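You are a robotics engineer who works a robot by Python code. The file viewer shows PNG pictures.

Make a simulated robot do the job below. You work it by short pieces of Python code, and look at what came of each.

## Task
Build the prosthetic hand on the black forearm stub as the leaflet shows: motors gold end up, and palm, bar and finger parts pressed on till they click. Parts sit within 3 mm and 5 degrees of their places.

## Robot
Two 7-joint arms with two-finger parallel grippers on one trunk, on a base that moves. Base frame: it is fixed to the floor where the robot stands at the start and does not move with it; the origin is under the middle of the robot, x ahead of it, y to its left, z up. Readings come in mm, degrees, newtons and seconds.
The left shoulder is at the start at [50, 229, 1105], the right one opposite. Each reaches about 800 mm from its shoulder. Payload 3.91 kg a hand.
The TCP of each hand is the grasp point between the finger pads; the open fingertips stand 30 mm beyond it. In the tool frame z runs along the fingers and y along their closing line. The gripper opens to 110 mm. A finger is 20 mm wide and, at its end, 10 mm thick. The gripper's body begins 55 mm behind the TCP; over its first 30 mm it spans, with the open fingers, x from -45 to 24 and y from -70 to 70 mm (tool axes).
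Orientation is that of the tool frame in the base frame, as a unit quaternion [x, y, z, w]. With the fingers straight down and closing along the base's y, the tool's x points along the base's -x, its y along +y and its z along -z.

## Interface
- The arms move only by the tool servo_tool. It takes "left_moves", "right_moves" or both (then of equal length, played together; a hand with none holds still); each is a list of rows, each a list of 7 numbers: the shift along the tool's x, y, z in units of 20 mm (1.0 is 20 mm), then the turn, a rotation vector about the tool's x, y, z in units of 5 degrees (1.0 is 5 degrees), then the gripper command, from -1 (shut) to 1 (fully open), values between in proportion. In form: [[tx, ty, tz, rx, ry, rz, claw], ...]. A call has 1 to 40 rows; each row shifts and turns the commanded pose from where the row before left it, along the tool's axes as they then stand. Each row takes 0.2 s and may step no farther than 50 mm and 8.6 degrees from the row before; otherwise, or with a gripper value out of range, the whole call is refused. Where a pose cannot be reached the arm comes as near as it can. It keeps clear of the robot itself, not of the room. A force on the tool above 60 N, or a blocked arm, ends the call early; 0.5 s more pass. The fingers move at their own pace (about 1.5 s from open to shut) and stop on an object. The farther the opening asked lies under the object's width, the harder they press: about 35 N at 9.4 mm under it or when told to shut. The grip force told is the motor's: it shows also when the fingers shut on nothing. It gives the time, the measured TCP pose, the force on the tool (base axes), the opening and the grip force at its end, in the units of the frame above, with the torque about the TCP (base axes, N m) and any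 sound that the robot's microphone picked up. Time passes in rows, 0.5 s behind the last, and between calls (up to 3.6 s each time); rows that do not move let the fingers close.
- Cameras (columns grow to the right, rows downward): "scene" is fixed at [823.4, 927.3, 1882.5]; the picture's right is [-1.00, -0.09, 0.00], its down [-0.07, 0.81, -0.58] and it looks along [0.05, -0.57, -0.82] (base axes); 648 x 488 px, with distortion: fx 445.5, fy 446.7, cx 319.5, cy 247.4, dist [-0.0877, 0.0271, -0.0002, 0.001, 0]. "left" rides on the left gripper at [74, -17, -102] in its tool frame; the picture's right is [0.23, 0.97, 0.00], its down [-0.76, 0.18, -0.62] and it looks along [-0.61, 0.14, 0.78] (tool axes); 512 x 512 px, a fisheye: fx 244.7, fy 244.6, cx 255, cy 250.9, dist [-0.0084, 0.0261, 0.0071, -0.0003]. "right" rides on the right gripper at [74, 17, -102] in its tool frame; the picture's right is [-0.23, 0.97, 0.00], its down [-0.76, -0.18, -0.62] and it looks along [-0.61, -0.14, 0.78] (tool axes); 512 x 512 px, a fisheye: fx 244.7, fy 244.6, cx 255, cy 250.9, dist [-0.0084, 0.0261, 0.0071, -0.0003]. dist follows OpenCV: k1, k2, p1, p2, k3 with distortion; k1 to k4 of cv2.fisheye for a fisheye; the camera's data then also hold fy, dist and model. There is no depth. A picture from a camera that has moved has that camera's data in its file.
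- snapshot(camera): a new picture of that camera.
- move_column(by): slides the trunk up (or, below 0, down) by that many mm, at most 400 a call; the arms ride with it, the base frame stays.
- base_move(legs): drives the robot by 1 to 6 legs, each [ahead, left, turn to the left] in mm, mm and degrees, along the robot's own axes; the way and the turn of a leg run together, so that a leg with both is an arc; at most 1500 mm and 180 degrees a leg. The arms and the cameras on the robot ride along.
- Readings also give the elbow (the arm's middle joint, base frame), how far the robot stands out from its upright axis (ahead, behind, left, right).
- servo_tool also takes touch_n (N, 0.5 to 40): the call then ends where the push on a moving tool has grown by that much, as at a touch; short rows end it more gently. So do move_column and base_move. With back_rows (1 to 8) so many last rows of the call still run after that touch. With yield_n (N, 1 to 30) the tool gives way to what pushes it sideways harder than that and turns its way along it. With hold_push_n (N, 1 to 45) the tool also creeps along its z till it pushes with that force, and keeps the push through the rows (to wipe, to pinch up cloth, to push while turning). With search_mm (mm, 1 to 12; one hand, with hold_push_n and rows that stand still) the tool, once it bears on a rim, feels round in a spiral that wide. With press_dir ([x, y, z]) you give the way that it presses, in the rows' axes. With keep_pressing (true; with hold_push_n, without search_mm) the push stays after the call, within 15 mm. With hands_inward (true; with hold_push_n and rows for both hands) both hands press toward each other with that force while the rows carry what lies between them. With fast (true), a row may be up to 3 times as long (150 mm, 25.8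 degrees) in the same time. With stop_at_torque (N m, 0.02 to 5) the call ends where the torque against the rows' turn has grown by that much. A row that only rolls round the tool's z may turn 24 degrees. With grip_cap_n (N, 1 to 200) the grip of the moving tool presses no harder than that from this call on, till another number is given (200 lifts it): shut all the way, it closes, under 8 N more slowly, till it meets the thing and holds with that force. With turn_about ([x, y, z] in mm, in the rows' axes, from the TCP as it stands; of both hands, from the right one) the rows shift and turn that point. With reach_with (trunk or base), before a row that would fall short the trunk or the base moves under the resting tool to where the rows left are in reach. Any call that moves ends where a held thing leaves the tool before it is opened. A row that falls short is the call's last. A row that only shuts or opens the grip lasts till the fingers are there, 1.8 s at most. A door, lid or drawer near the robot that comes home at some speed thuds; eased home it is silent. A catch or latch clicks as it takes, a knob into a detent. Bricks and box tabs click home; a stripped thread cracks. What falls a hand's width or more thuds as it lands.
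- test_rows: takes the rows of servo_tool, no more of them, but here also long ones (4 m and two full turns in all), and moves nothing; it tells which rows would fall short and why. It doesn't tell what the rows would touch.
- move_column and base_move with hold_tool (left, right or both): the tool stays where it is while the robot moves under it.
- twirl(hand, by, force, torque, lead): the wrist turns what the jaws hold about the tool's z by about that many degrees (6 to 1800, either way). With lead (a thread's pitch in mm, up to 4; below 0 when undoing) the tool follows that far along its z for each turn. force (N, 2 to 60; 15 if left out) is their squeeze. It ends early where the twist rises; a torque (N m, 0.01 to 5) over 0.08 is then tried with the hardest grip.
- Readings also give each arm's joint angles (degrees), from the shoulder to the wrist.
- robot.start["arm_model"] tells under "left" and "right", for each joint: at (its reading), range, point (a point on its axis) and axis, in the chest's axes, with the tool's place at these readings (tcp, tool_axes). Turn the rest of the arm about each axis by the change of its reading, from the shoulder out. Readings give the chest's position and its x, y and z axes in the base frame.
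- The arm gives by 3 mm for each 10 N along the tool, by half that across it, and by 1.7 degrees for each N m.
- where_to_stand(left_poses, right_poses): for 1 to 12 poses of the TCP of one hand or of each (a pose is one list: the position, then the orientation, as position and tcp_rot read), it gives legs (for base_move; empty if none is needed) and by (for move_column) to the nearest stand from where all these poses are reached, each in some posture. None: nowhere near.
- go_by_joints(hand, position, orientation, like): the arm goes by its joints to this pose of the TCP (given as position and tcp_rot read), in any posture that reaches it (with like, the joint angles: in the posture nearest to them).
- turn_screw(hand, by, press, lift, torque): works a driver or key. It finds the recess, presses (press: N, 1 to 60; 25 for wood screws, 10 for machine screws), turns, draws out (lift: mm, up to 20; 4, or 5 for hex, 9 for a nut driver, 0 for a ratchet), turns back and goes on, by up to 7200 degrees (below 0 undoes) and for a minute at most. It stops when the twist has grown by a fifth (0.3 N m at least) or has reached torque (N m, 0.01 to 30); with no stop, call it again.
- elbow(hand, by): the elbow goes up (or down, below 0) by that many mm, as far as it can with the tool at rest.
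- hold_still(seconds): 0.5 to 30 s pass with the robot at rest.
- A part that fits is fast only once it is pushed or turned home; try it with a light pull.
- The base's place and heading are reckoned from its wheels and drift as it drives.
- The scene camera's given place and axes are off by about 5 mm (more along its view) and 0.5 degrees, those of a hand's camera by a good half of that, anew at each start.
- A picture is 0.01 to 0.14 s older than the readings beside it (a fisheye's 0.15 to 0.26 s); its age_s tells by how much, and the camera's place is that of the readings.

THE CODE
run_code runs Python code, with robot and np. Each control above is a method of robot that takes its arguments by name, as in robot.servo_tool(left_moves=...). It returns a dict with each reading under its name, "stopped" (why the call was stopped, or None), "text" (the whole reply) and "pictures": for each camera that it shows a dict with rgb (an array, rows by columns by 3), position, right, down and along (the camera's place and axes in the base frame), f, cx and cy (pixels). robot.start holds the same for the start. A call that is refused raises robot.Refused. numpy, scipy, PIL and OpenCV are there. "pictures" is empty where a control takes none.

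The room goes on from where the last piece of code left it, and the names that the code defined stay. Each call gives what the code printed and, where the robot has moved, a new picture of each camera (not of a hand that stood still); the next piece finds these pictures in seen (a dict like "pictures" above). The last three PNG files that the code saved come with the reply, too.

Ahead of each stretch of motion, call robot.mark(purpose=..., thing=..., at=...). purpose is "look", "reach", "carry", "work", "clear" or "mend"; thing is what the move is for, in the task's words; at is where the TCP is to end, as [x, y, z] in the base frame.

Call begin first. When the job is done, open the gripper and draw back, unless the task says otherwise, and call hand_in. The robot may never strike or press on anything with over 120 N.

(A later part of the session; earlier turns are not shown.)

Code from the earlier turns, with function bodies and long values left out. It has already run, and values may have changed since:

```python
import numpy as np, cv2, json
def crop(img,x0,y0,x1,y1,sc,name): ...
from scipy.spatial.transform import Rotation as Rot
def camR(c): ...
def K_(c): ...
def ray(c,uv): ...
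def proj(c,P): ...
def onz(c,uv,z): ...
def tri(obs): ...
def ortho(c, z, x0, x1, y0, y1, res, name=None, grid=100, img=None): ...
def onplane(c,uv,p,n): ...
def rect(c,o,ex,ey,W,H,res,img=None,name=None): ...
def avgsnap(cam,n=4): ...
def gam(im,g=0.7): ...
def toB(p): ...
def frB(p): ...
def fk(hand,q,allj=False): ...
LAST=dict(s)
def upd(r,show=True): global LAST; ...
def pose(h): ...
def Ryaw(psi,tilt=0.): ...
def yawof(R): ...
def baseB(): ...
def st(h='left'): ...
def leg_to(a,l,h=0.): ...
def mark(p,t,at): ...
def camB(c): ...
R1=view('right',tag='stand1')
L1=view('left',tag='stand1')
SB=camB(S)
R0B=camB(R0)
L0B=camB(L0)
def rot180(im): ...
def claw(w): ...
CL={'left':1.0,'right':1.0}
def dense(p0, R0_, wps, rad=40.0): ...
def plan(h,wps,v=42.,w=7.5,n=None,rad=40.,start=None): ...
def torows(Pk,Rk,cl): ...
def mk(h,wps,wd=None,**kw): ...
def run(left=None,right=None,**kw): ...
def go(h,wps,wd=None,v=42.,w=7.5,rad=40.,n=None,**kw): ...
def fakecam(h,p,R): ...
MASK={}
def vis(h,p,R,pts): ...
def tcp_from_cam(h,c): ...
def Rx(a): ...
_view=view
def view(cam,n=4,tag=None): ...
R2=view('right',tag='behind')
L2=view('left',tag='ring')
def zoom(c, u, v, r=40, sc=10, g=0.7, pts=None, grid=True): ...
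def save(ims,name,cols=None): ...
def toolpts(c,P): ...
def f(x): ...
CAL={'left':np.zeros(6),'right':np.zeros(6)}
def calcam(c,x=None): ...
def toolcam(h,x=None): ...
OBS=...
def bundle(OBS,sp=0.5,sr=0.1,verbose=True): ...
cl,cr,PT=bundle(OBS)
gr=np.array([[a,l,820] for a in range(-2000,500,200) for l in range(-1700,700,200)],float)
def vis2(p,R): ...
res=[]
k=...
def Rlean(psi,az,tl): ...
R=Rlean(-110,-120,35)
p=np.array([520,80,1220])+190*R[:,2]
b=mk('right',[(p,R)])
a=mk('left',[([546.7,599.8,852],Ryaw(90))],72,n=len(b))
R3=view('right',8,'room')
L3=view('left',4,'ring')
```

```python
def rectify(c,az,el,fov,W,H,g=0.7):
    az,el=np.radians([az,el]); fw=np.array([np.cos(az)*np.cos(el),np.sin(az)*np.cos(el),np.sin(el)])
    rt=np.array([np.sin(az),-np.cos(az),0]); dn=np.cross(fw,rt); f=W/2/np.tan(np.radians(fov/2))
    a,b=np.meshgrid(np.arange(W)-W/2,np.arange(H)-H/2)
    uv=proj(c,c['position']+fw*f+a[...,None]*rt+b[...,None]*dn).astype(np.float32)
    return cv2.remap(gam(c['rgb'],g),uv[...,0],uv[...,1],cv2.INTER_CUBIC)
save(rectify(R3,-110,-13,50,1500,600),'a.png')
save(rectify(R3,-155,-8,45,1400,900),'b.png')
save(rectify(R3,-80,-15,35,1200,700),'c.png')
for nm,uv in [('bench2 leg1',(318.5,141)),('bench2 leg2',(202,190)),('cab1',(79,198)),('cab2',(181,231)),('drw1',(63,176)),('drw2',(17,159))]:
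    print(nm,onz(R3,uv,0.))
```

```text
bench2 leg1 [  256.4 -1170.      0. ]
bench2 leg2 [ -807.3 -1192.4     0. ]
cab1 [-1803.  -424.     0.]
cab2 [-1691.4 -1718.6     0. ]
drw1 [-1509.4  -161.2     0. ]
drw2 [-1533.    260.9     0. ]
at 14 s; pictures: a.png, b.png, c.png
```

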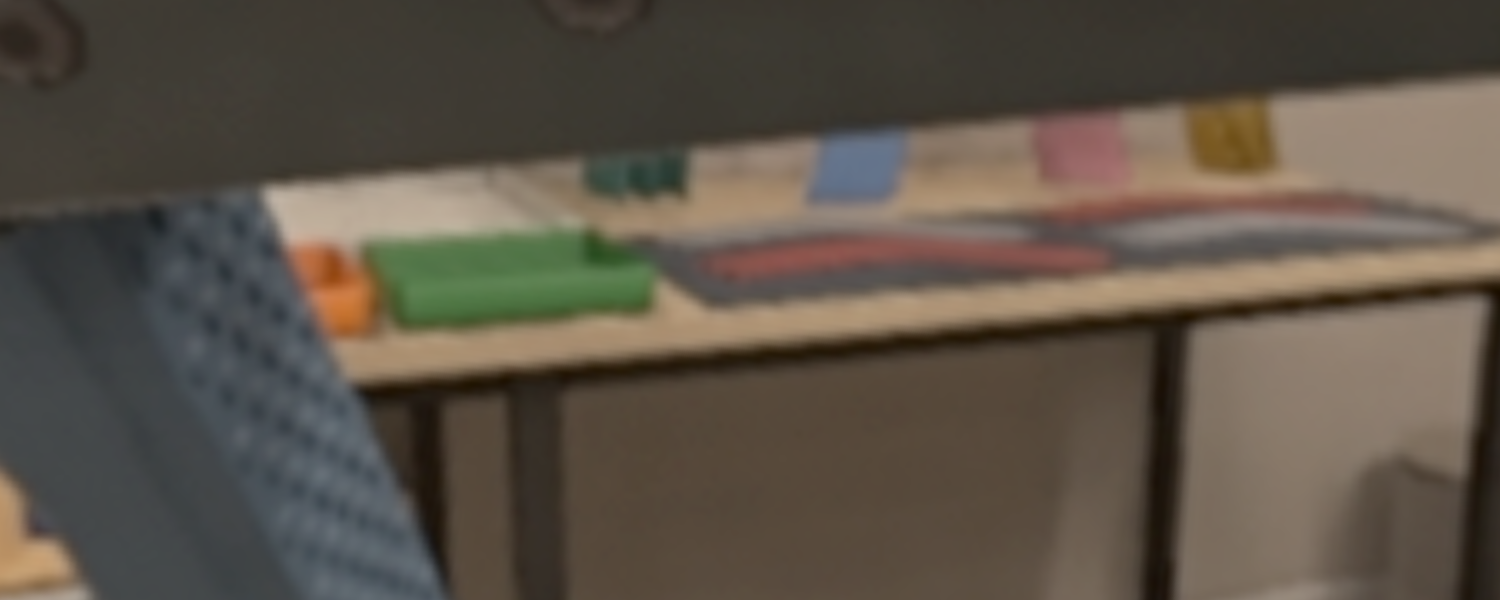

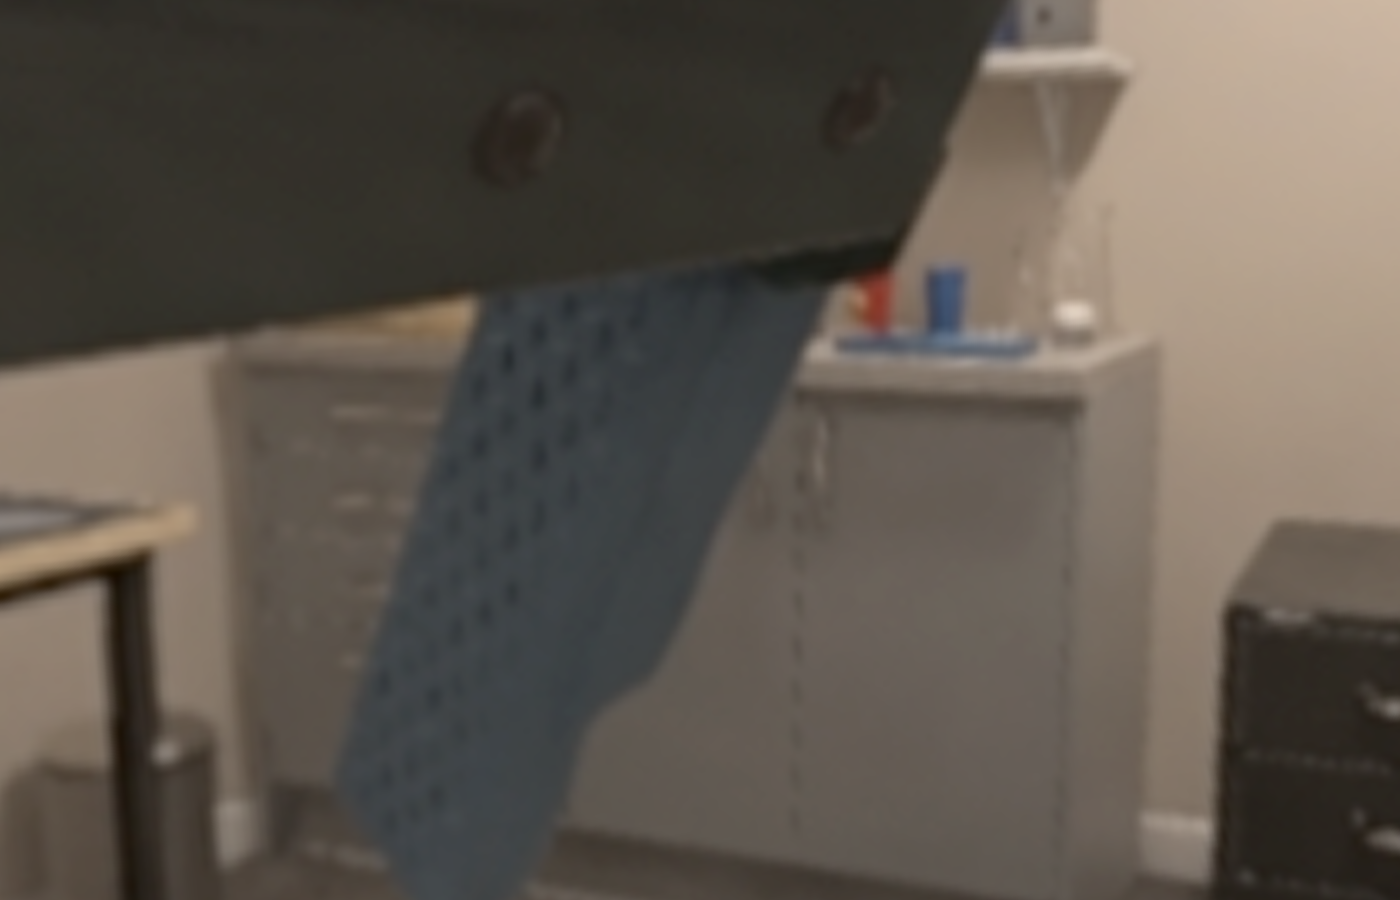

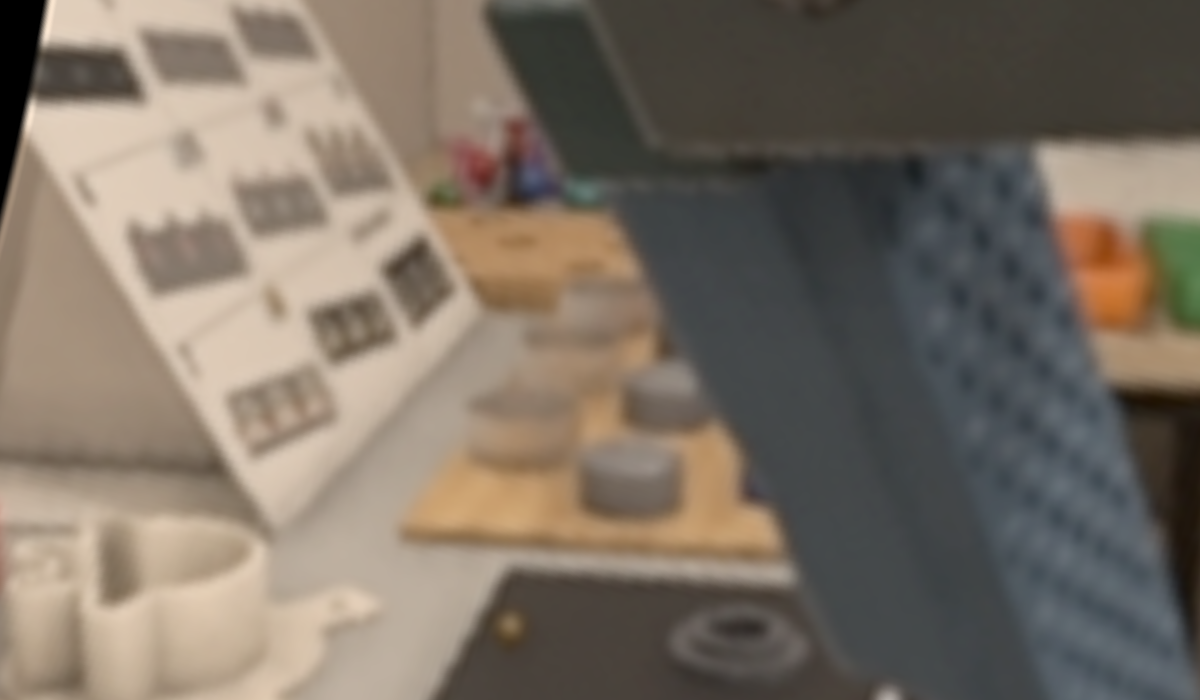

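```python
S3=view('scene',12)
save([zoom(S3,385,100,30,16,0.8)],'a.png')
for z in (796,830,860,880): print(z,onz(SB,(382.5,86),float(z)))
ims=[]
for c in (R1,R0B,L0B,L1,R2):
    uv=proj(c,[900,-40,840]); print(uv)
    ims.append(zoom(c,uv[0],uv[1],40,5,pts=uv))
save(ims,'b.png',3)
c=calcam(L3)
th=np.linspace(0,2*np.pi,48)
def circ(p,r,th=th): return np.array(p,float)+r*np.stack([np.cos(th),np.sin(th),0*th],1)
save(zoom(c,258,205,48,10,0.6,pts=np.r_[proj(c,circ(PT['ring'],27.5)),proj(c,circ(PT['ring'],16.5)),proj(c,circ(PT['ring']-[0,0,12],27.5))]),'c.png')
```

```text
796 [ 953.5 -122.6  796. ]
830 [927.8 -80.2 830. ]
860 [905.1 -42.8 860. ]
880 [890.  -17.8 880. ]
[113.4 287. ]
[140.3 308.4]
[-33.3 236. ]
[-35.5 207.5]
[272.4 422.2]
at 14 s; pictures: a.png, b.png, c.png
```

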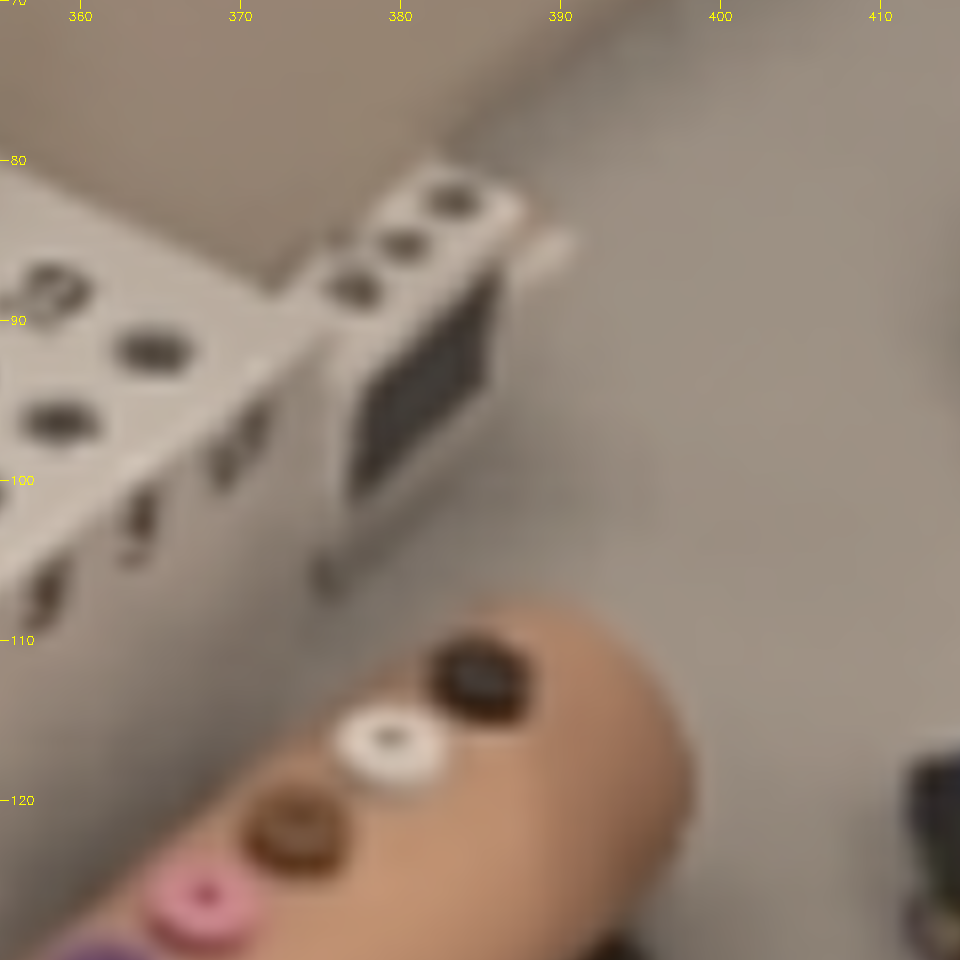

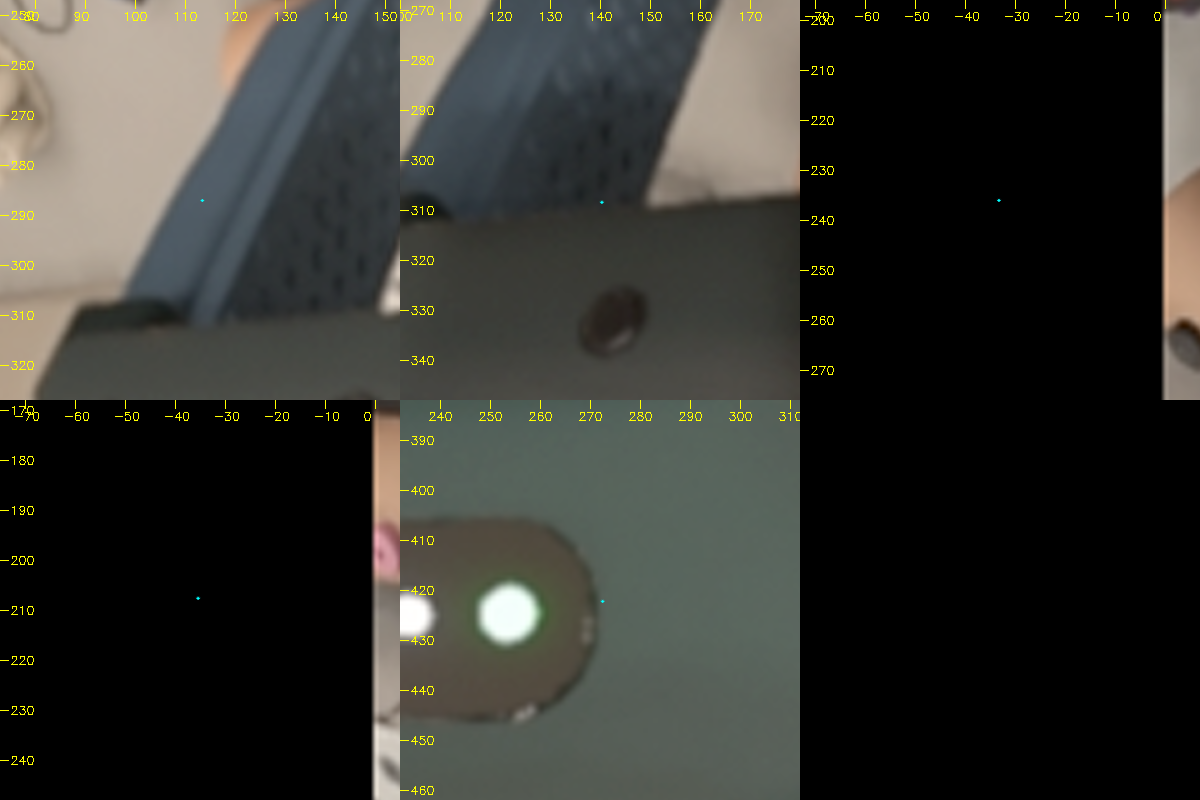

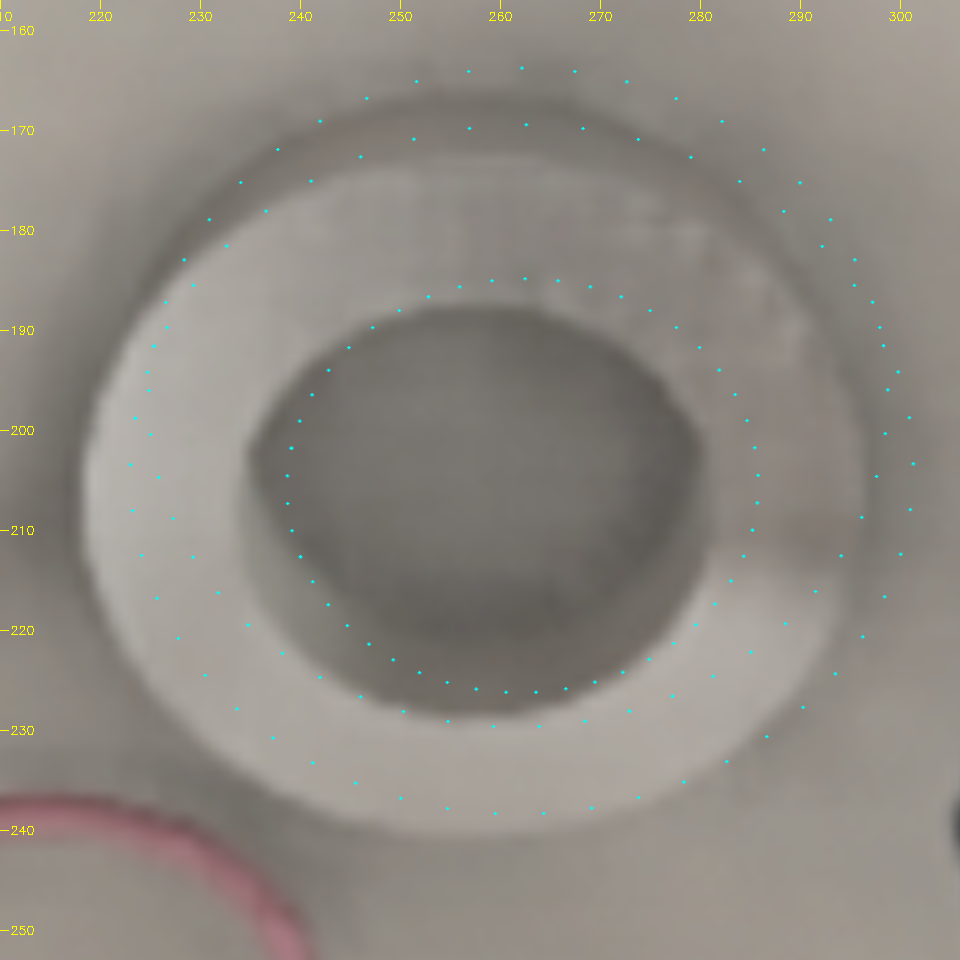

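```python
print(L3['tcp'],yawof(L3['Rt']),L3['Rt'][:,2]*57.3); print(L2['tcp'],yawof(L2['Rt']),L2['Rt'][:,2]*57.3)
save([zoom(c,*proj(c,PT[k]),16,14,pts=proj(c,PT[k])) for k in('bd_fl','leafBR')],'a.png')
print(onz(c,(257.3,207.2),805.4),PT['ring'])
print(tri([(calcam(L2),(255.0,172.8)),(c,(257.3,207.2))]))
x=robot.snapshot(camera='left')['pictures']['left']; print(toB(x['position']),L3['position'])
```

```text
[550.6 599.5 851.7] 89.93884130384897 [ -0.    0.2 -57.3]
[546.5 595.3 928.2] 90.2723838000092 [ -0.1   0.1 -57.3]
[549.9 601.2 805.4] [546.7 599.8 805.4]
(array([548.8, 598.5, 809.6]), [array([-1.8,  0.1]), array([ 2.6, -0.1])])
[568.6 525.6 953.2] [568.6 525.6 953.2]
at 14 s; pictures: a.png
```

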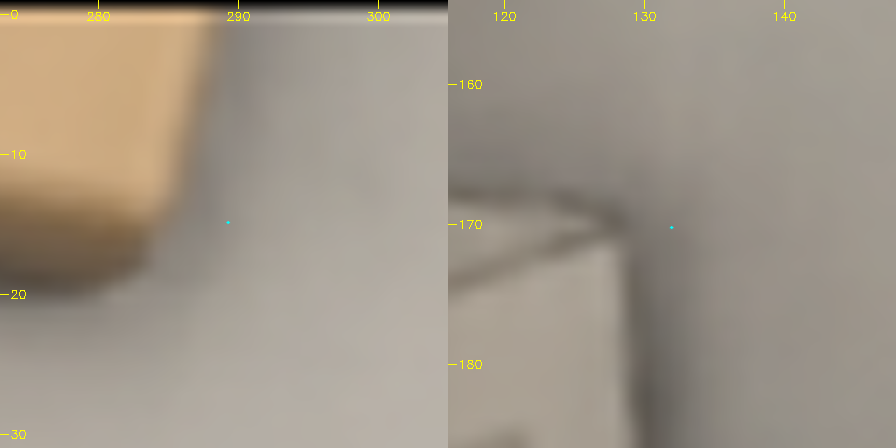

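```python
def shift(a,b,box):
    x0,y0,x1,y1=box
    f=lambda im: cv2.cvtColor(im[y0:y1,x0:x1],cv2.COLOR_RGB2GRAY).astype(np.float32)
    M=np.eye(2,3,dtype=np.float32)
    cv2.findTransformECC(f(a),f(b),M,cv2.MOTION_TRANSLATION,(3,100,1e-5),None,3); return np.round(M[:,2],2).tolist()
box=(210,160,305,250)
print(shift(L3['rgb'],x['rgb'],box), shift(L3['rgb'],seen['left']['rgb'],box) if 'left' in seen else None)
r=upd(robot.hold_still(seconds=0.5)); st('left'); st('right')
c2=view('left'); print(c2['tcp'],shift(L3['rgb'],c2['rgb'],box))
print(R3['tcp'],view('right')['tcp'])
```

```text
[-0.009999999776482582, -0.009999999776482582] [-0.0, -0.009999999776482582]
stopped: None

left B [546.5 600.5 853.1] yaw 89.9 z-axis [ -0.2   0.1 -57.3] F [0.3 0.5 0.2] T [16. 12. 20.] w 71.8 g 0.1
   q [79.4, 1.4, -108.4, 90.3, -101.1, 71.8, 1.9] elbow [ 540.8  884.2 1140. ] base [188.7 661.3   0.5] chest z 1203.5 t 14.8
right B [ 463.8  -15.5 1066. ] yaw -112.3 z-axis [-16.5 -28.3 -47. ] F [-1.  -0.2  0.4] T [ 26. -19.  10.] w 109.9 g 0.0
   q [98.1, 97.5, -93.7, 92.4, -123.6, 107.9, -80.7] elbow [ 220.5  124.3 1200.8] base [188.7 661.3   0.5] chest z 1203.5 t 14.8
[550.6 599.5 851.8] [-0.4699999988079071, 0.44999998807907104]
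[ 460.9  -14.7 1066.9] [ 461.   -14.1 1066.7]
at 15 s; pictures: scene
```

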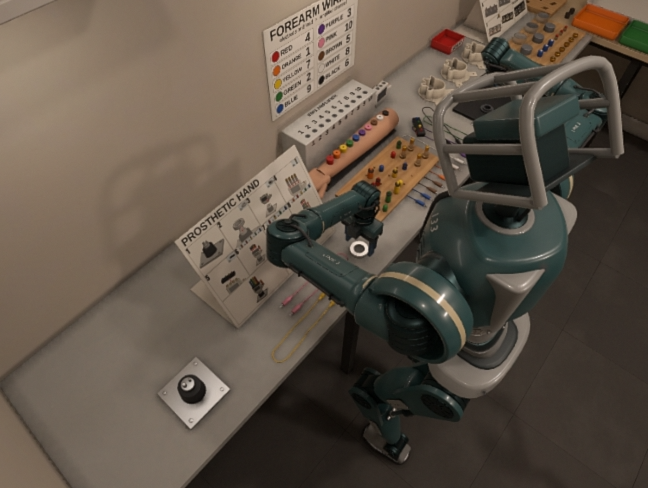

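```python
def view(cam,n=4,tag=None):
    c=_view(cam,n,tag)
    if cam!='scene':
        p2,R2_=tcp_from_cam(cam,c); c['tcp_cam']=p2
        c['Rt']=Rot.from_matrix([c['Rt'],R2_]).mean().as_matrix(); c['q']=LAST[cam+'_joint angles']
    return c
L1['tcp']=np.array([635.7,764.2,1120.3]); R1['tcp']=np.array([568.8,497,1200.3])
L2['tcp']=np.array([546.9,595,928.5]); R2['tcp']=np.array([779.8,462.3,1170.8]); R3['tcp']=np.array([463.6,-16,1066.])
L3=view('left',4,'ring')
def bil(im,uv): 
    uv=np.asarray(uv,np.float32); return cv2.remap(im.astype(np.float32),uv[...,0].reshape(1,-1),uv[...,1].reshape(1,-1),cv2.INTER_CUBIC).reshape(uv.shape[:-1]+im.shape[2:])
OBS+= [(L3,'ring',(256.9,207.6)),(L3,'bd_fl',(284.0,15.2)),(L3,'leafBR',(128,170.6))]
cl,cr,PT=bundle(OBS,sp=0.7,sr=0.12); CAL['left'],CAL['right']=cl,cr
c=calcam(L3); print(onz(c,(256.9,207.6),PT['ring'][2]), L3['tcp'])
```

```text
left [3.82, -1.59, -3.23, 0.08, -0.01, -0.03] sd [0.6, 0.62, 0.52, 0.18, 0.19, 0.15]
right [-5.13, -0.67, 6.9, -0.2, -0.19, -0.31] sd [0.5, 0.52, 0.53, 0.14, 0.14, 0.16]
res [-0.2  0.4 -0.3  0.1  0.3 -0.1  0.1  0.2  0.5  0.3 -0.3  0.1 -0.   0.1  0.3  0.2 -0.1 -0.2  0.3  0.   0.5 -0.3 -0.1  0.2 -0.3 -0.3  0.6 -0.2 -0.5  0.1 -0.5
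 -0.4  0.2 -0.3 -0.2 -0.  -0.   0. ]
fing [ 0.2  0.2 -0.4  0.9  0.7 -0.8 -0.5 -0.   0.4 -0.3 -0.2 -0.6 -0.4  0.7 -0.1 -1.4  0.8  0.8 -0.2 -0.7 -0.4  1.3]
[[-0.41, 0.71, 0.85, 0.03, -0.01, -0.2], [0.1, 0.36, -0.14, 0.06, 0.02, 0.09], [-0.07, 0.43, -0.14, 0.08, 0.03, 0.03], [-0.31, -0.39, -0.04, -0.06, 0.04, 0.07], [0.69, -1.12, -0.53, -0.02, -0.02, 0.07]]
bd_bl [740.2 484.4 807.3]
bd_fl [561.2 476.7 806.3]
leafBR [644.1 592.1 801.1]
ring [546.7 600.7 807. ]
[546.  602.4 807. ] [546.5 600.5 853.1]
at 15 s; pictures: none, as the robot has not moved
```

```python
def still(h,n=1,wd=None): return [[0,0,0,0,0,0,CL[h] if wd is None else claw(wd)] for _ in range(n)]
mark('reach','wrist ring',[546,602,828.5])
go('left',[([546,602,828.5],Ryaw(90))],66,v=10,touch_n=4)
if LAST['stopped'] is None:
    run(still('left',1,0)); st('left')
```

```text
stopped: stopped in row 4 (left hand): the force on the tool changed by as much as was asked; the commanded pose now lies on the row's line, as far along as the tool got
left joints allow a turn about the tool's z of: [170.0, -200.0]
stopped in row 4 (left hand): the force on the tool changed by as much as was asked; the commanded pose now lies on the row's line, as far along as the tool got
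left B [546.6 600.  830.2] yaw 89.9 z-axis [  0.   -0.2 -57.3] F [ 0.4 -0.3  0. ] T [ 36.   1. -10.] w 66.1 g 0.1
   q [77.1, 1.1, -110.1, 88.8, -103.4, 69.6, 1.9] elbow [ 536.   884.7 1127.3] base [188.8 661.3   0.5] chest z 1203.4 t 16.6
at 17 s; pictures: scene, left
```

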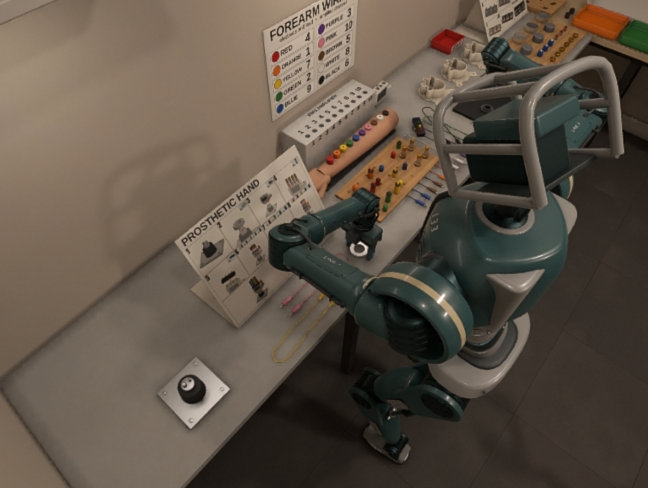

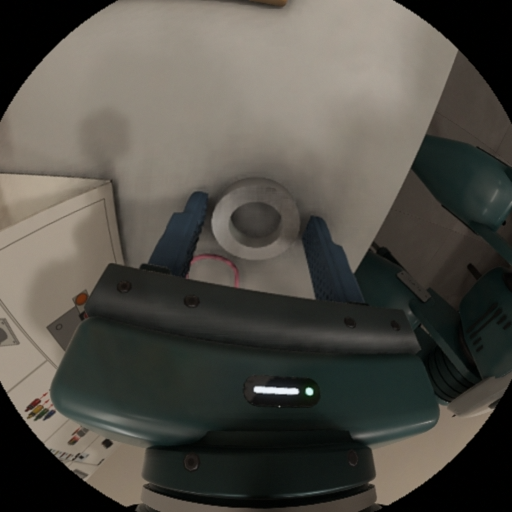

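```python
L4=view('left',4,'ring_down')
run([[0,0,-0.05,0,0,0,claw(66)]]+still('left',1,0)); st('left')
L5=view('left',6,'ring_grip')
save([zoom(L4,256,220,60,6,0.6),zoom(L5,256,220,60,6,0.6)],'a.png')
```

```text
stopped: None
left joints allow a turn about the tool's z of: [170.0, -200.0]
left B [545.7 600.4 832.3] yaw 89.9 z-axis [  0.   -0.2 -57.3] F [-0.2  0.5  0.2] T [22.  3.  0.] w 52.3 g 34.6
   q [77.2, 1.2, -110.0, 89.0, -103.3, 69.7, 1.9] elbow [ 536.   884.7 1127.3] base [188.8 661.3   0.5] chest z 1203.5 t 17.8
at 18 s; pictures: scene, left, a.png
```

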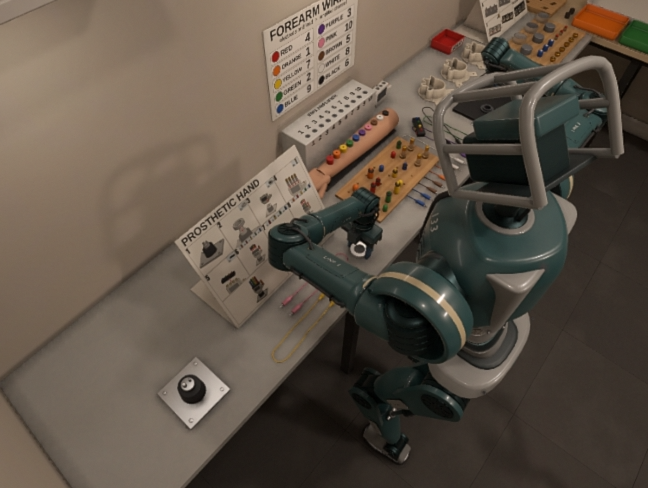

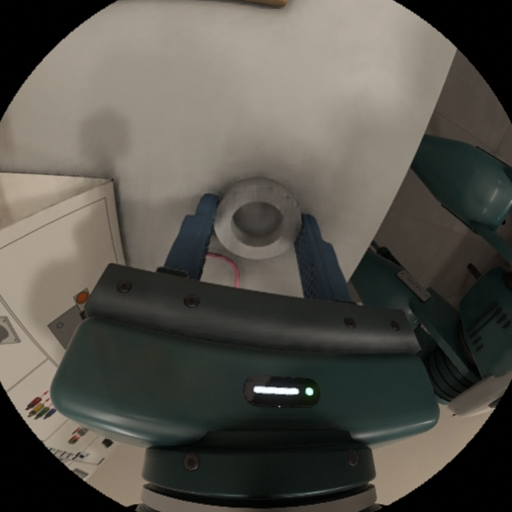

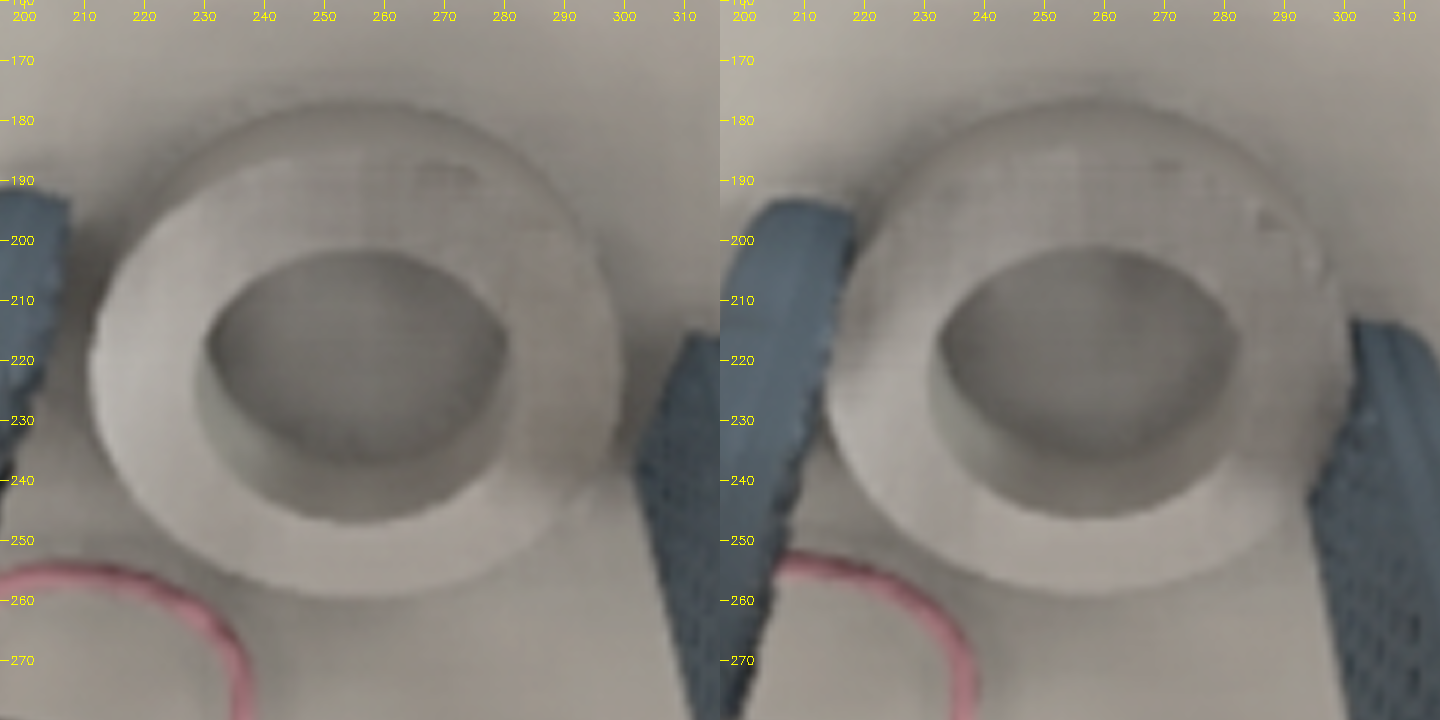

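```python
def fitcirc(P):
    A=np.c_[2*P[:,:2],np.ones(len(P))]; x=np.linalg.lstsq(A,(P[:,:2]**2).sum(1),rcond=None)[0]
    r_=np.sqrt(x[2]+x[0]**2+x[1]**2); return x[:2],r_,np.linalg.norm(P[:,:2]-x[:2],axis=1)-r_
def edges(c,P,N,span=2.5,pol=0,ch=None,img=None,step=0.1):
    # subpixel edge search at projected points P along projected normals N; returns uv, strength
    im=(c['rgb'] if img is None else img).astype(np.float32)
    uv=proj(c,P); n=proj(c,P+N*0.3)-uv; n/=np.linalg.norm(n,axis=1)[:,None]
    return edges2(im,uv,n,span,pol,step)
def edges2(im,uv,n,span=2.5,pol=0,step=0.1):
    t=np.arange(-span,span+1e-6,step); tg=np.c_[-n[:,1],n[:,0]]
    G=0
    for o in(-0.7,0,0.7):
        q=uv[:,None]+t[None,:,None]*n[:,None]+o*tg[:,None]
        G=G+(bil(im,q+0.6*n[:,None])-bil(im,q-0.6*n[:,None]))/3
    if G.ndim==3: G=np.linalg.norm(G,axis=2)/1.732 if pol==0 else pol*G.mean(2)
    else: G=np.abs(G) if pol==0 else pol*G
    k=G.argmax(1); st_=G[np.arange(len(k)),k]*((k>0)&(k<len(t)-1))
    return uv+t[k][:,None]*n,st_
ct=toolcam('left'); ct['rgb']=L5['rgb']
for ztop in (19,21,23):
    top_in=onz(ct,[(231,223),(258,201),(258,246.3),(240,240),(275,241),(240,208),(275,207)],float(ztop))
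    top_out=onz(ct,[(213.6,225),(258,259),(224,246),(290,247),(301.3,220)],float(ztop))
    print(ztop,fitcirc(top_in)[:2],fitcirc(top_out)[:2])
for zb in (31,33,35):
    bo=onz(ct,[(258,176.5),(240,180),(280,183),(290,191),(228,187)],float(zb)); bi=onz(ct,[(258,236.5),(245,232),(270,233.5),(235,222),(282,222)],float(zb))
    print(zb,fitcirc(bo)[:2],fitcirc(bi)[:2], onz(ct,(258,176.5),float(zb)),onz(ct,(258,236.5),float(zb)))
```

```text
19 (array([0.9, 0.2]), np.float64(15.943830060707008)) (array([0.7, 0. ]), np.float64(26.526979499191203))
21 (array([-0.3,  0.5]), np.float64(16.201138864596007)) (array([-0.5,  0.4]), np.float64(26.955083997278308))
23 (array([-1.5,  0.9]), np.float64(16.45844766848501)) (array([-1.8,  0.7]), np.float64(27.383188495365406))
31 (array([ 0.7, -0.3]), np.float64(26.490400788139613)) (array([0.6, 0.9]), np.float64(15.9944957574373)) [26.7 -5.8 31. ] [-15.4   4.3  31. ]
33 (array([-0.4, -0. ]), np.float64(26.880173028780895)) (array([-0.5,  1.2]), np.float64(16.229834229631912)) [26.  -5.6 33. ] [-16.8   4.7  33. ]
35 (array([-1.5,  0.3]), np.float64(27.26994526942213)) (array([-1.6,  1.5]), np.float64(16.465172701826503)) [25.2 -5.4 35. ] [-18.1   5.   35. ]
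at 18 s; pictures: none, as the robot has not moved
```

```python
c=calcam(L1)
save(zoom(c,452,180,44,10,0.7),'a.png')
lw=[([547,602,900],None),([590,800,1000],None),([603,1200,1010],Ryaw(90))]
rw=[([480,320,1040],Ryaw(-45))]
a=mk('left',lw,rad=80); b=mk('right',rw); n=max(len(a),len(b)); print(n)
a=mk('left',lw,n=n,rad=80); b=mk('right',rw,n=n)
print(robot.test_rows(left_moves=a,right_moves=b)['text'])
```

```text
18
every row is in reach
at 18 s; pictures: scene, a.png
```

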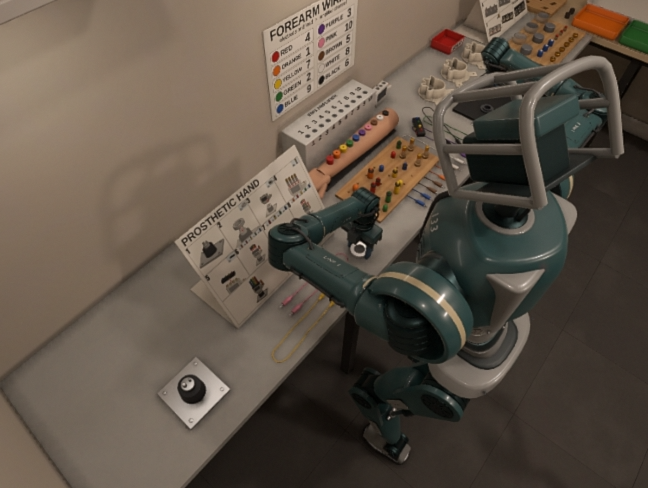

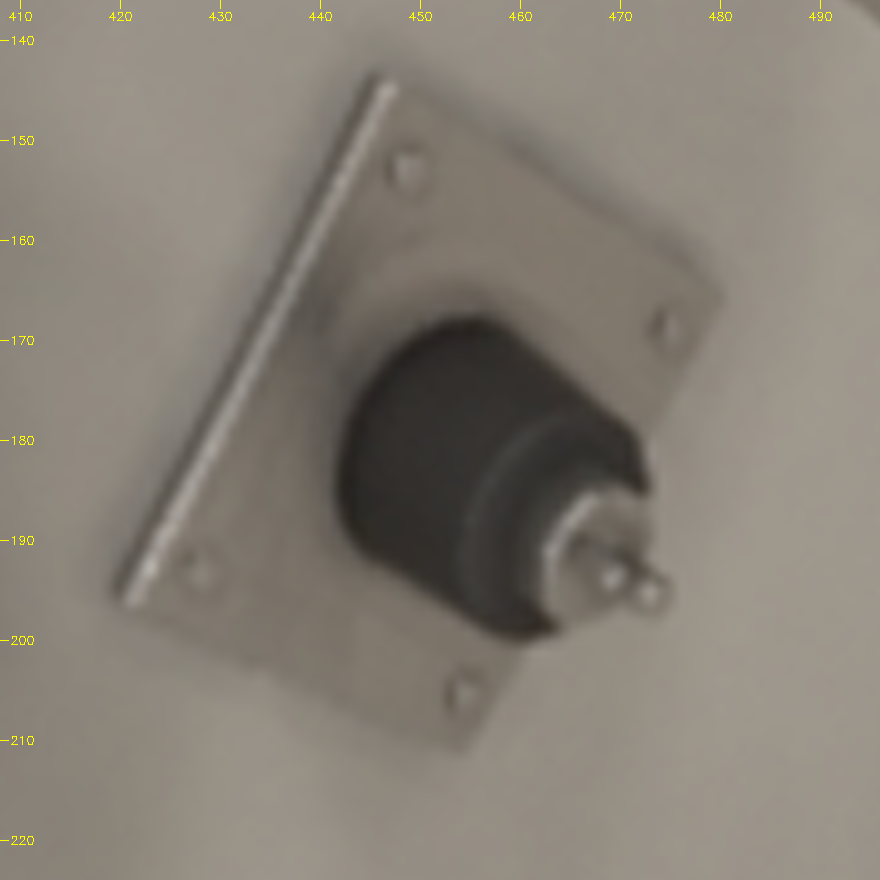

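```python
bolts=onz(c,[(448.8,153),(475,169),(454.5,205.5),(428,193.3)],808.); print(bolts,bolts.mean(0))
ctr=bolts.mean(0)
lw=[([547,602,900],None),([590,800,1000],None),([ctr[0],ctr[1]+10,1010],Ryaw(90))]
a=mk('left',lw,n=n,rad=80)+still('left',1); b=mk('right',rw,n=n)+still('right',1)
mark('carry','wrist ring',[ctr[0],ctr[1],870])
run(a,b); st('left'); st('right')
L6=view('left',6,'stub'); c=calcam(L6)
save(zoom(c,250,160,70,7,0.7),'a.png')
```

```text
[[ 537.1 1148.5  808. ]
 [ 534.8 1248.3  808. ]
 [ 635.4 1250.   808. ]
 [ 637.2 1149.3  808. ]] [ 586.1 1199.   808. ]
stopped: None
left joints allow a turn about the tool's z of: [80.0, -260.0]
right joints allow a turn about the tool's z of: [260.0, -80.0]
left B [ 587.6 1207.  1009.5] yaw 89.9 z-axis [  0.   -0.2 -57.3] F [ 0.2  0.1 -0.4] T [16. 12. 10.] w 52.3 g 35.2
   q [94.8, 83.6, -96.3, 85.9, -89.1, 88.5, -88.3] elbow [ 284.3 1200.  1206.9] base [188.8 661.3   0.5] chest z 1204.1 t 22.1
right B [ 479.7  321.9 1040.5] yaw -44.8 z-axis [ -0.   -0.2 -57.3] F [-1.9 -0.1 -0.1] T [-20.  10.   0.] w 109.9 g 0.1
   q [100.0, 91.2, -93.8, 135.8, -85.7, 94.6, -89.8] elbow [ 255.8  125.6 1207.8] base [188.8 661.3   0.5] chest z 1204.1 t 22.1
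at 22 s; pictures: scene, right, left, a.png
```

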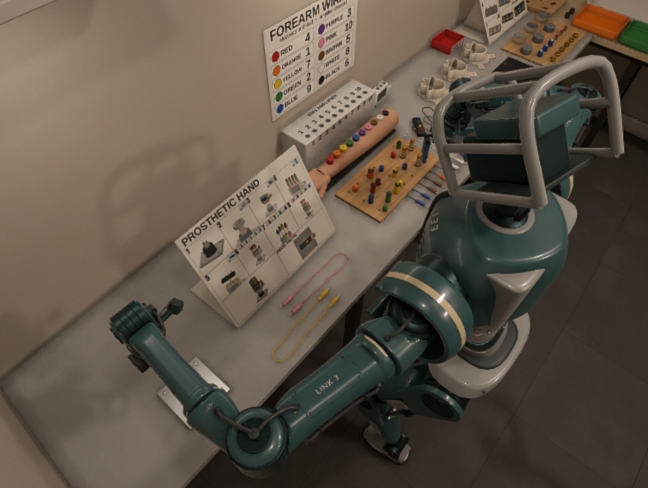

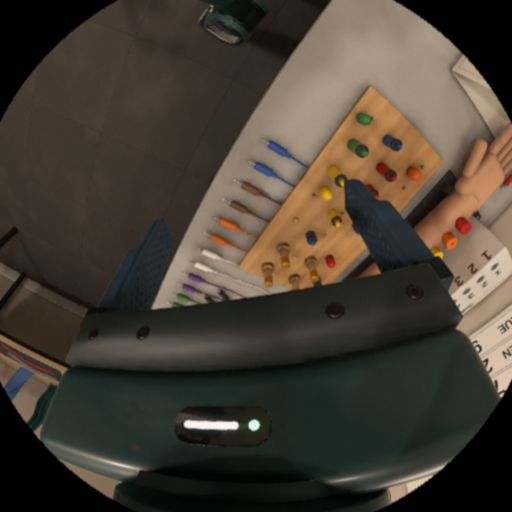

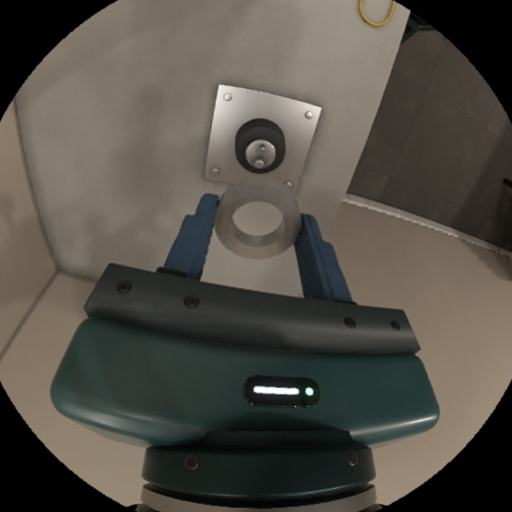

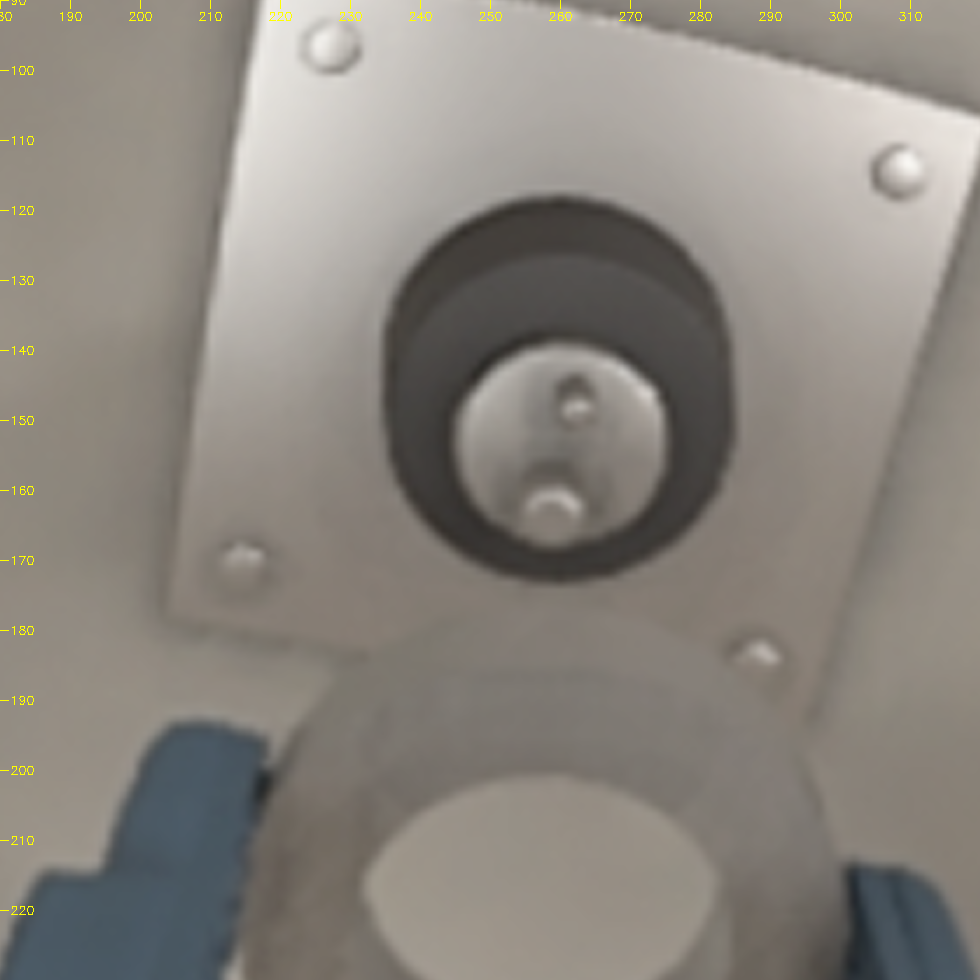

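```python
R4=view('right',6,'board')
c6=calcam(L6); c1=calcam(L1)
b6=[(227.2,96.5),(308.6,114.4),(288,185),(214.5,171.3)]; b1=[(428,193.3),(448.8,153),(475,169),(454.5,205.5)]
for u6,u1 in zip(b6,b1): print('bolt',tri([(c6,u6),(c1,u1)]))
print('post',tri([(c6,(260.2,153.5)),(c1,(467.5,192))]))
print('small',tri([(c6,(262.2,148.7)),(c1,(469.8,193.5))]))
print('big',tri([(c6,(258.7,163.3)),(c1,(473.2,195.3))]))
B=onz(c6,b6,807.); print(B,B.mean(0))
for z in (805,): print('base',fitcirc(onz(c6,[(260,118),(245,122),(275,122.3),(236.5,133),(283,134)],float(z))))
for z in (840,845,850): print('blacktop',z,fitcirc(onz(c6,[(260,126.3),(259.5,173.2),(245,131),(275,131.5),(240,164),(279.5,164),(235,150),(285,150)],float(z)))[:2])
for z in (852,857,862): print('posttop',z,fitcirc(onz(c6,[(260,138.9),(244.8,153.5),(275.6,153.5),(259.5,168.3),(249.3,164),(270.7,164.3)],float(z)))[:2])
```

```text
bolt (array([ 636.6, 1148. ,  809.4]), [array([-0.2, -0.1]), array([ 0.1, -0.1])])
bolt (array([ 537.3, 1145.9,  810.6]), [array([0.1, 0. ]), array([-0.,  0.])])
bolt (array([ 535.2, 1244.2,  811.3]), [array([0.1, 0.1]), array([-0.1,  0.1])])
bolt (array([ 634.7, 1246.7,  810.7]), [array([-0.2, -0. ]), array([ 0.1, -0.1])])
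post (array([ 586.3, 1196.4,  864. ]), [array([-0.1, -0.1]), array([ 0.1, -0.1])])
small (array([ 586.1, 1187.4,  878.2]), [array([0.5, 0.2]), array([-0.2,  0.2])])
big (array([ 585.7, 1203.9,  875.5]), [array([0.4, 0.2]), array([-0.1,  0.1])])
[[ 636.6 1148.1  807. ]
 [ 536.6 1146.1  807. ]
 [ 534.4 1245.7  807. ]
 [ 634.8 1248.2  807. ]] [ 585.6 1197.   807. ]
base (array([ 585.8, 1196.4]), np.float64(30.980814541211558), array([-0.5,  0.2,  0.4, -0. , -0.2]))
blacktop 840 (array([ 585.4, 1199.2]), np.float64(28.194148883155805))
blacktop 845 (array([ 585.8, 1198. ]), np.float64(27.68112473774055))
blacktop 850 (array([ 586.2, 1196.7]), np.float64(27.168100592291943))
posttop 852 (array([ 585.1, 1200. ]), np.float64(16.893194336274046))
posttop 857 (array([ 585.5, 1198.6]), np.float64(16.571766763557758))
posttop 862 (array([ 585.9, 1197.3]), np.float64(16.25033919068958))
at 22 s; pictures: none, as the robot has not moved
```

```python
go('left',[([586.0,1197.3,913],Ryaw(90))],v=25)
L7=view('left',6,'stub2'); c=calcam(L7)
SC=np.array([585.9,1196.6,0]); 
def Rz(a): return Rot.from_euler('z',a,degrees=True).as_matrix()
BOL=np.array([[50,-50,810.],[-50,-50,810],[-50,50,810],[50,50,810]])
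pts=np.r_[BOL@Rz(1.3).T+SC,circ(SC+[0,0,850],27.2),circ(SC+[0,0,864],16),circ(SC+[0,0,805],31)]
save(zoom(c,260,170,90,6,0.7,pts=proj(c,pts)),'a.png')
```

```text
stopped: None
left joints allow a turn about the tool's z of: [80.0, -250.0]
left B [ 584.  1198.4  912.8] yaw 90.0 z-axis [  0.4   0.2 -57.3] F [0.1 0.1 0.1] T [-8. -6. 20.] w 52.3 g 33.6
   q [91.5, 80.9, -110.4, 85.2, -88.2, 70.8, -86.5] elbow [ 297.1 1190.7 1197.9] base [188.7 661.3   0.5] chest z 1204.0 t 23.6
at 24 s; pictures: scene, left, a.png
```

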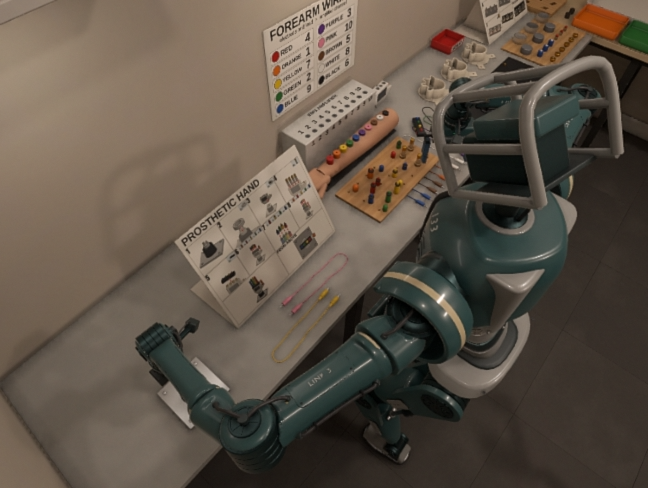

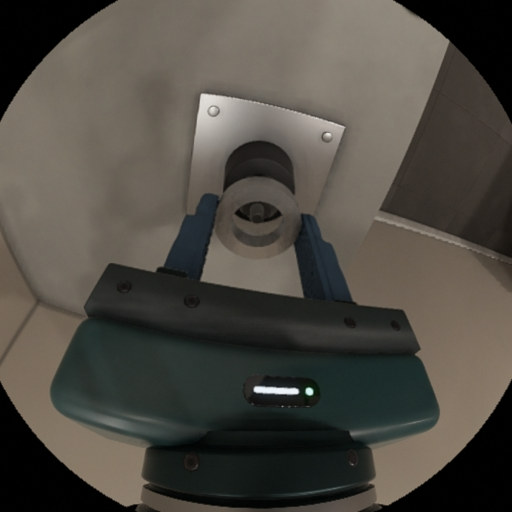

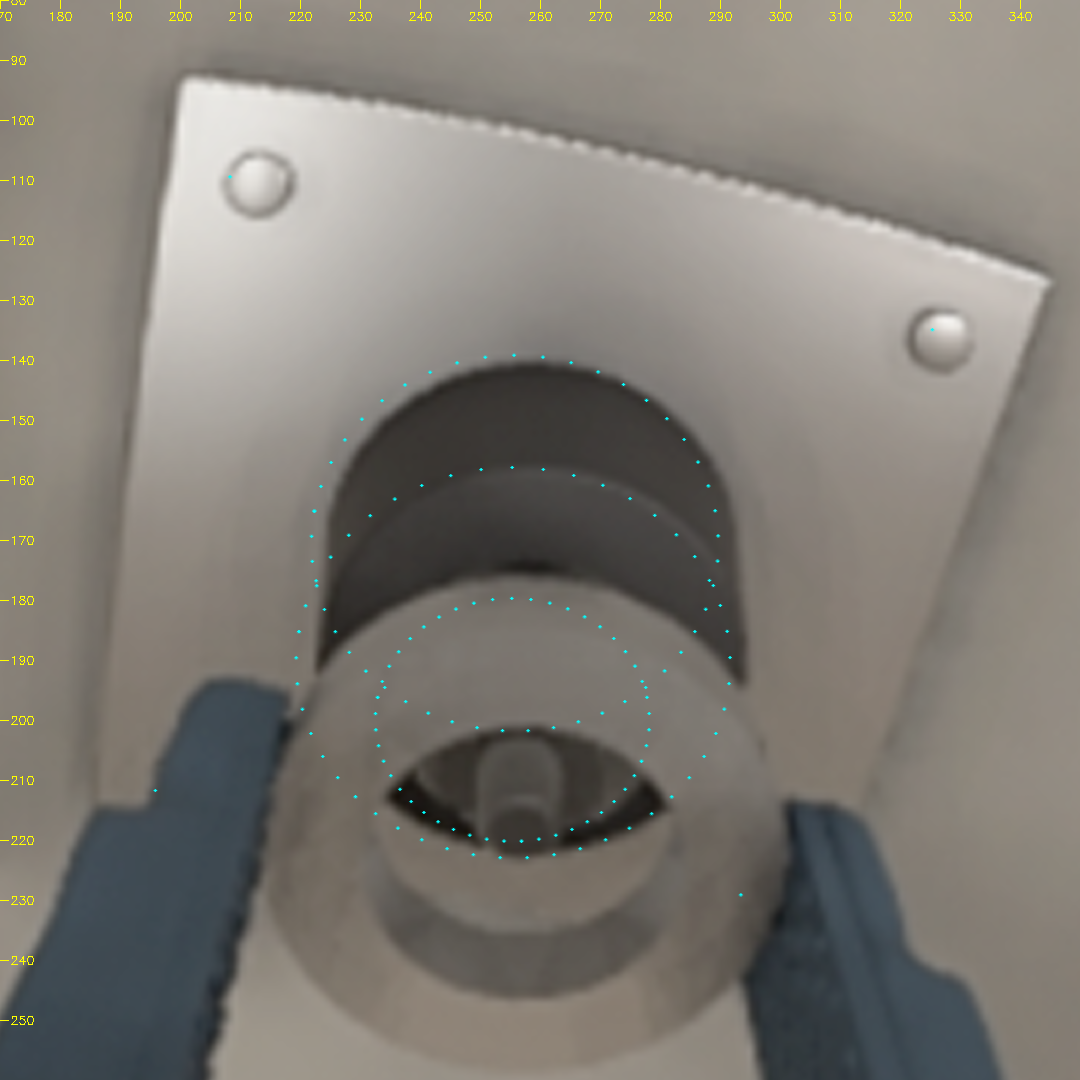

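```python
c2=view('left',4); print(shift(L7['rgb'],c2['rgb'],(200,98,226,124)),shift(L7['rgb'],c2['rgb'],(314,124,340,150)))
r=upd(robot.hold_still(seconds=0.5)); st()
L8=view('left',6); print(shift(L7['rgb'],L8['rgb'],(200,98,226,124)),shift(L7['rgb'],L8['rgb'],(314,124,340,150)))
```

```text
[-0.0, -0.009999999776482582] [-0.0, 0.0]
stopped: None

left B [ 583.9 1198.2  913.2] yaw 90.0 z-axis [  0.4   0.2 -57.3] F [-0.1 -0.6 -1.2] T [0. 0. 0.] w 52.3 g 34.9
   q [91.5, 80.9, -110.3, 85.2, -88.2, 70.9, -86.5] elbow [ 297.1 1190.7 1197.9] base [188.8 661.3   0.5] chest z 1204.0 t 24.1
[0.07999999821186066, 1.5800000429153442] [0.8799999952316284, 1.7300000190734863]
at 24 s; pictures: scene
```

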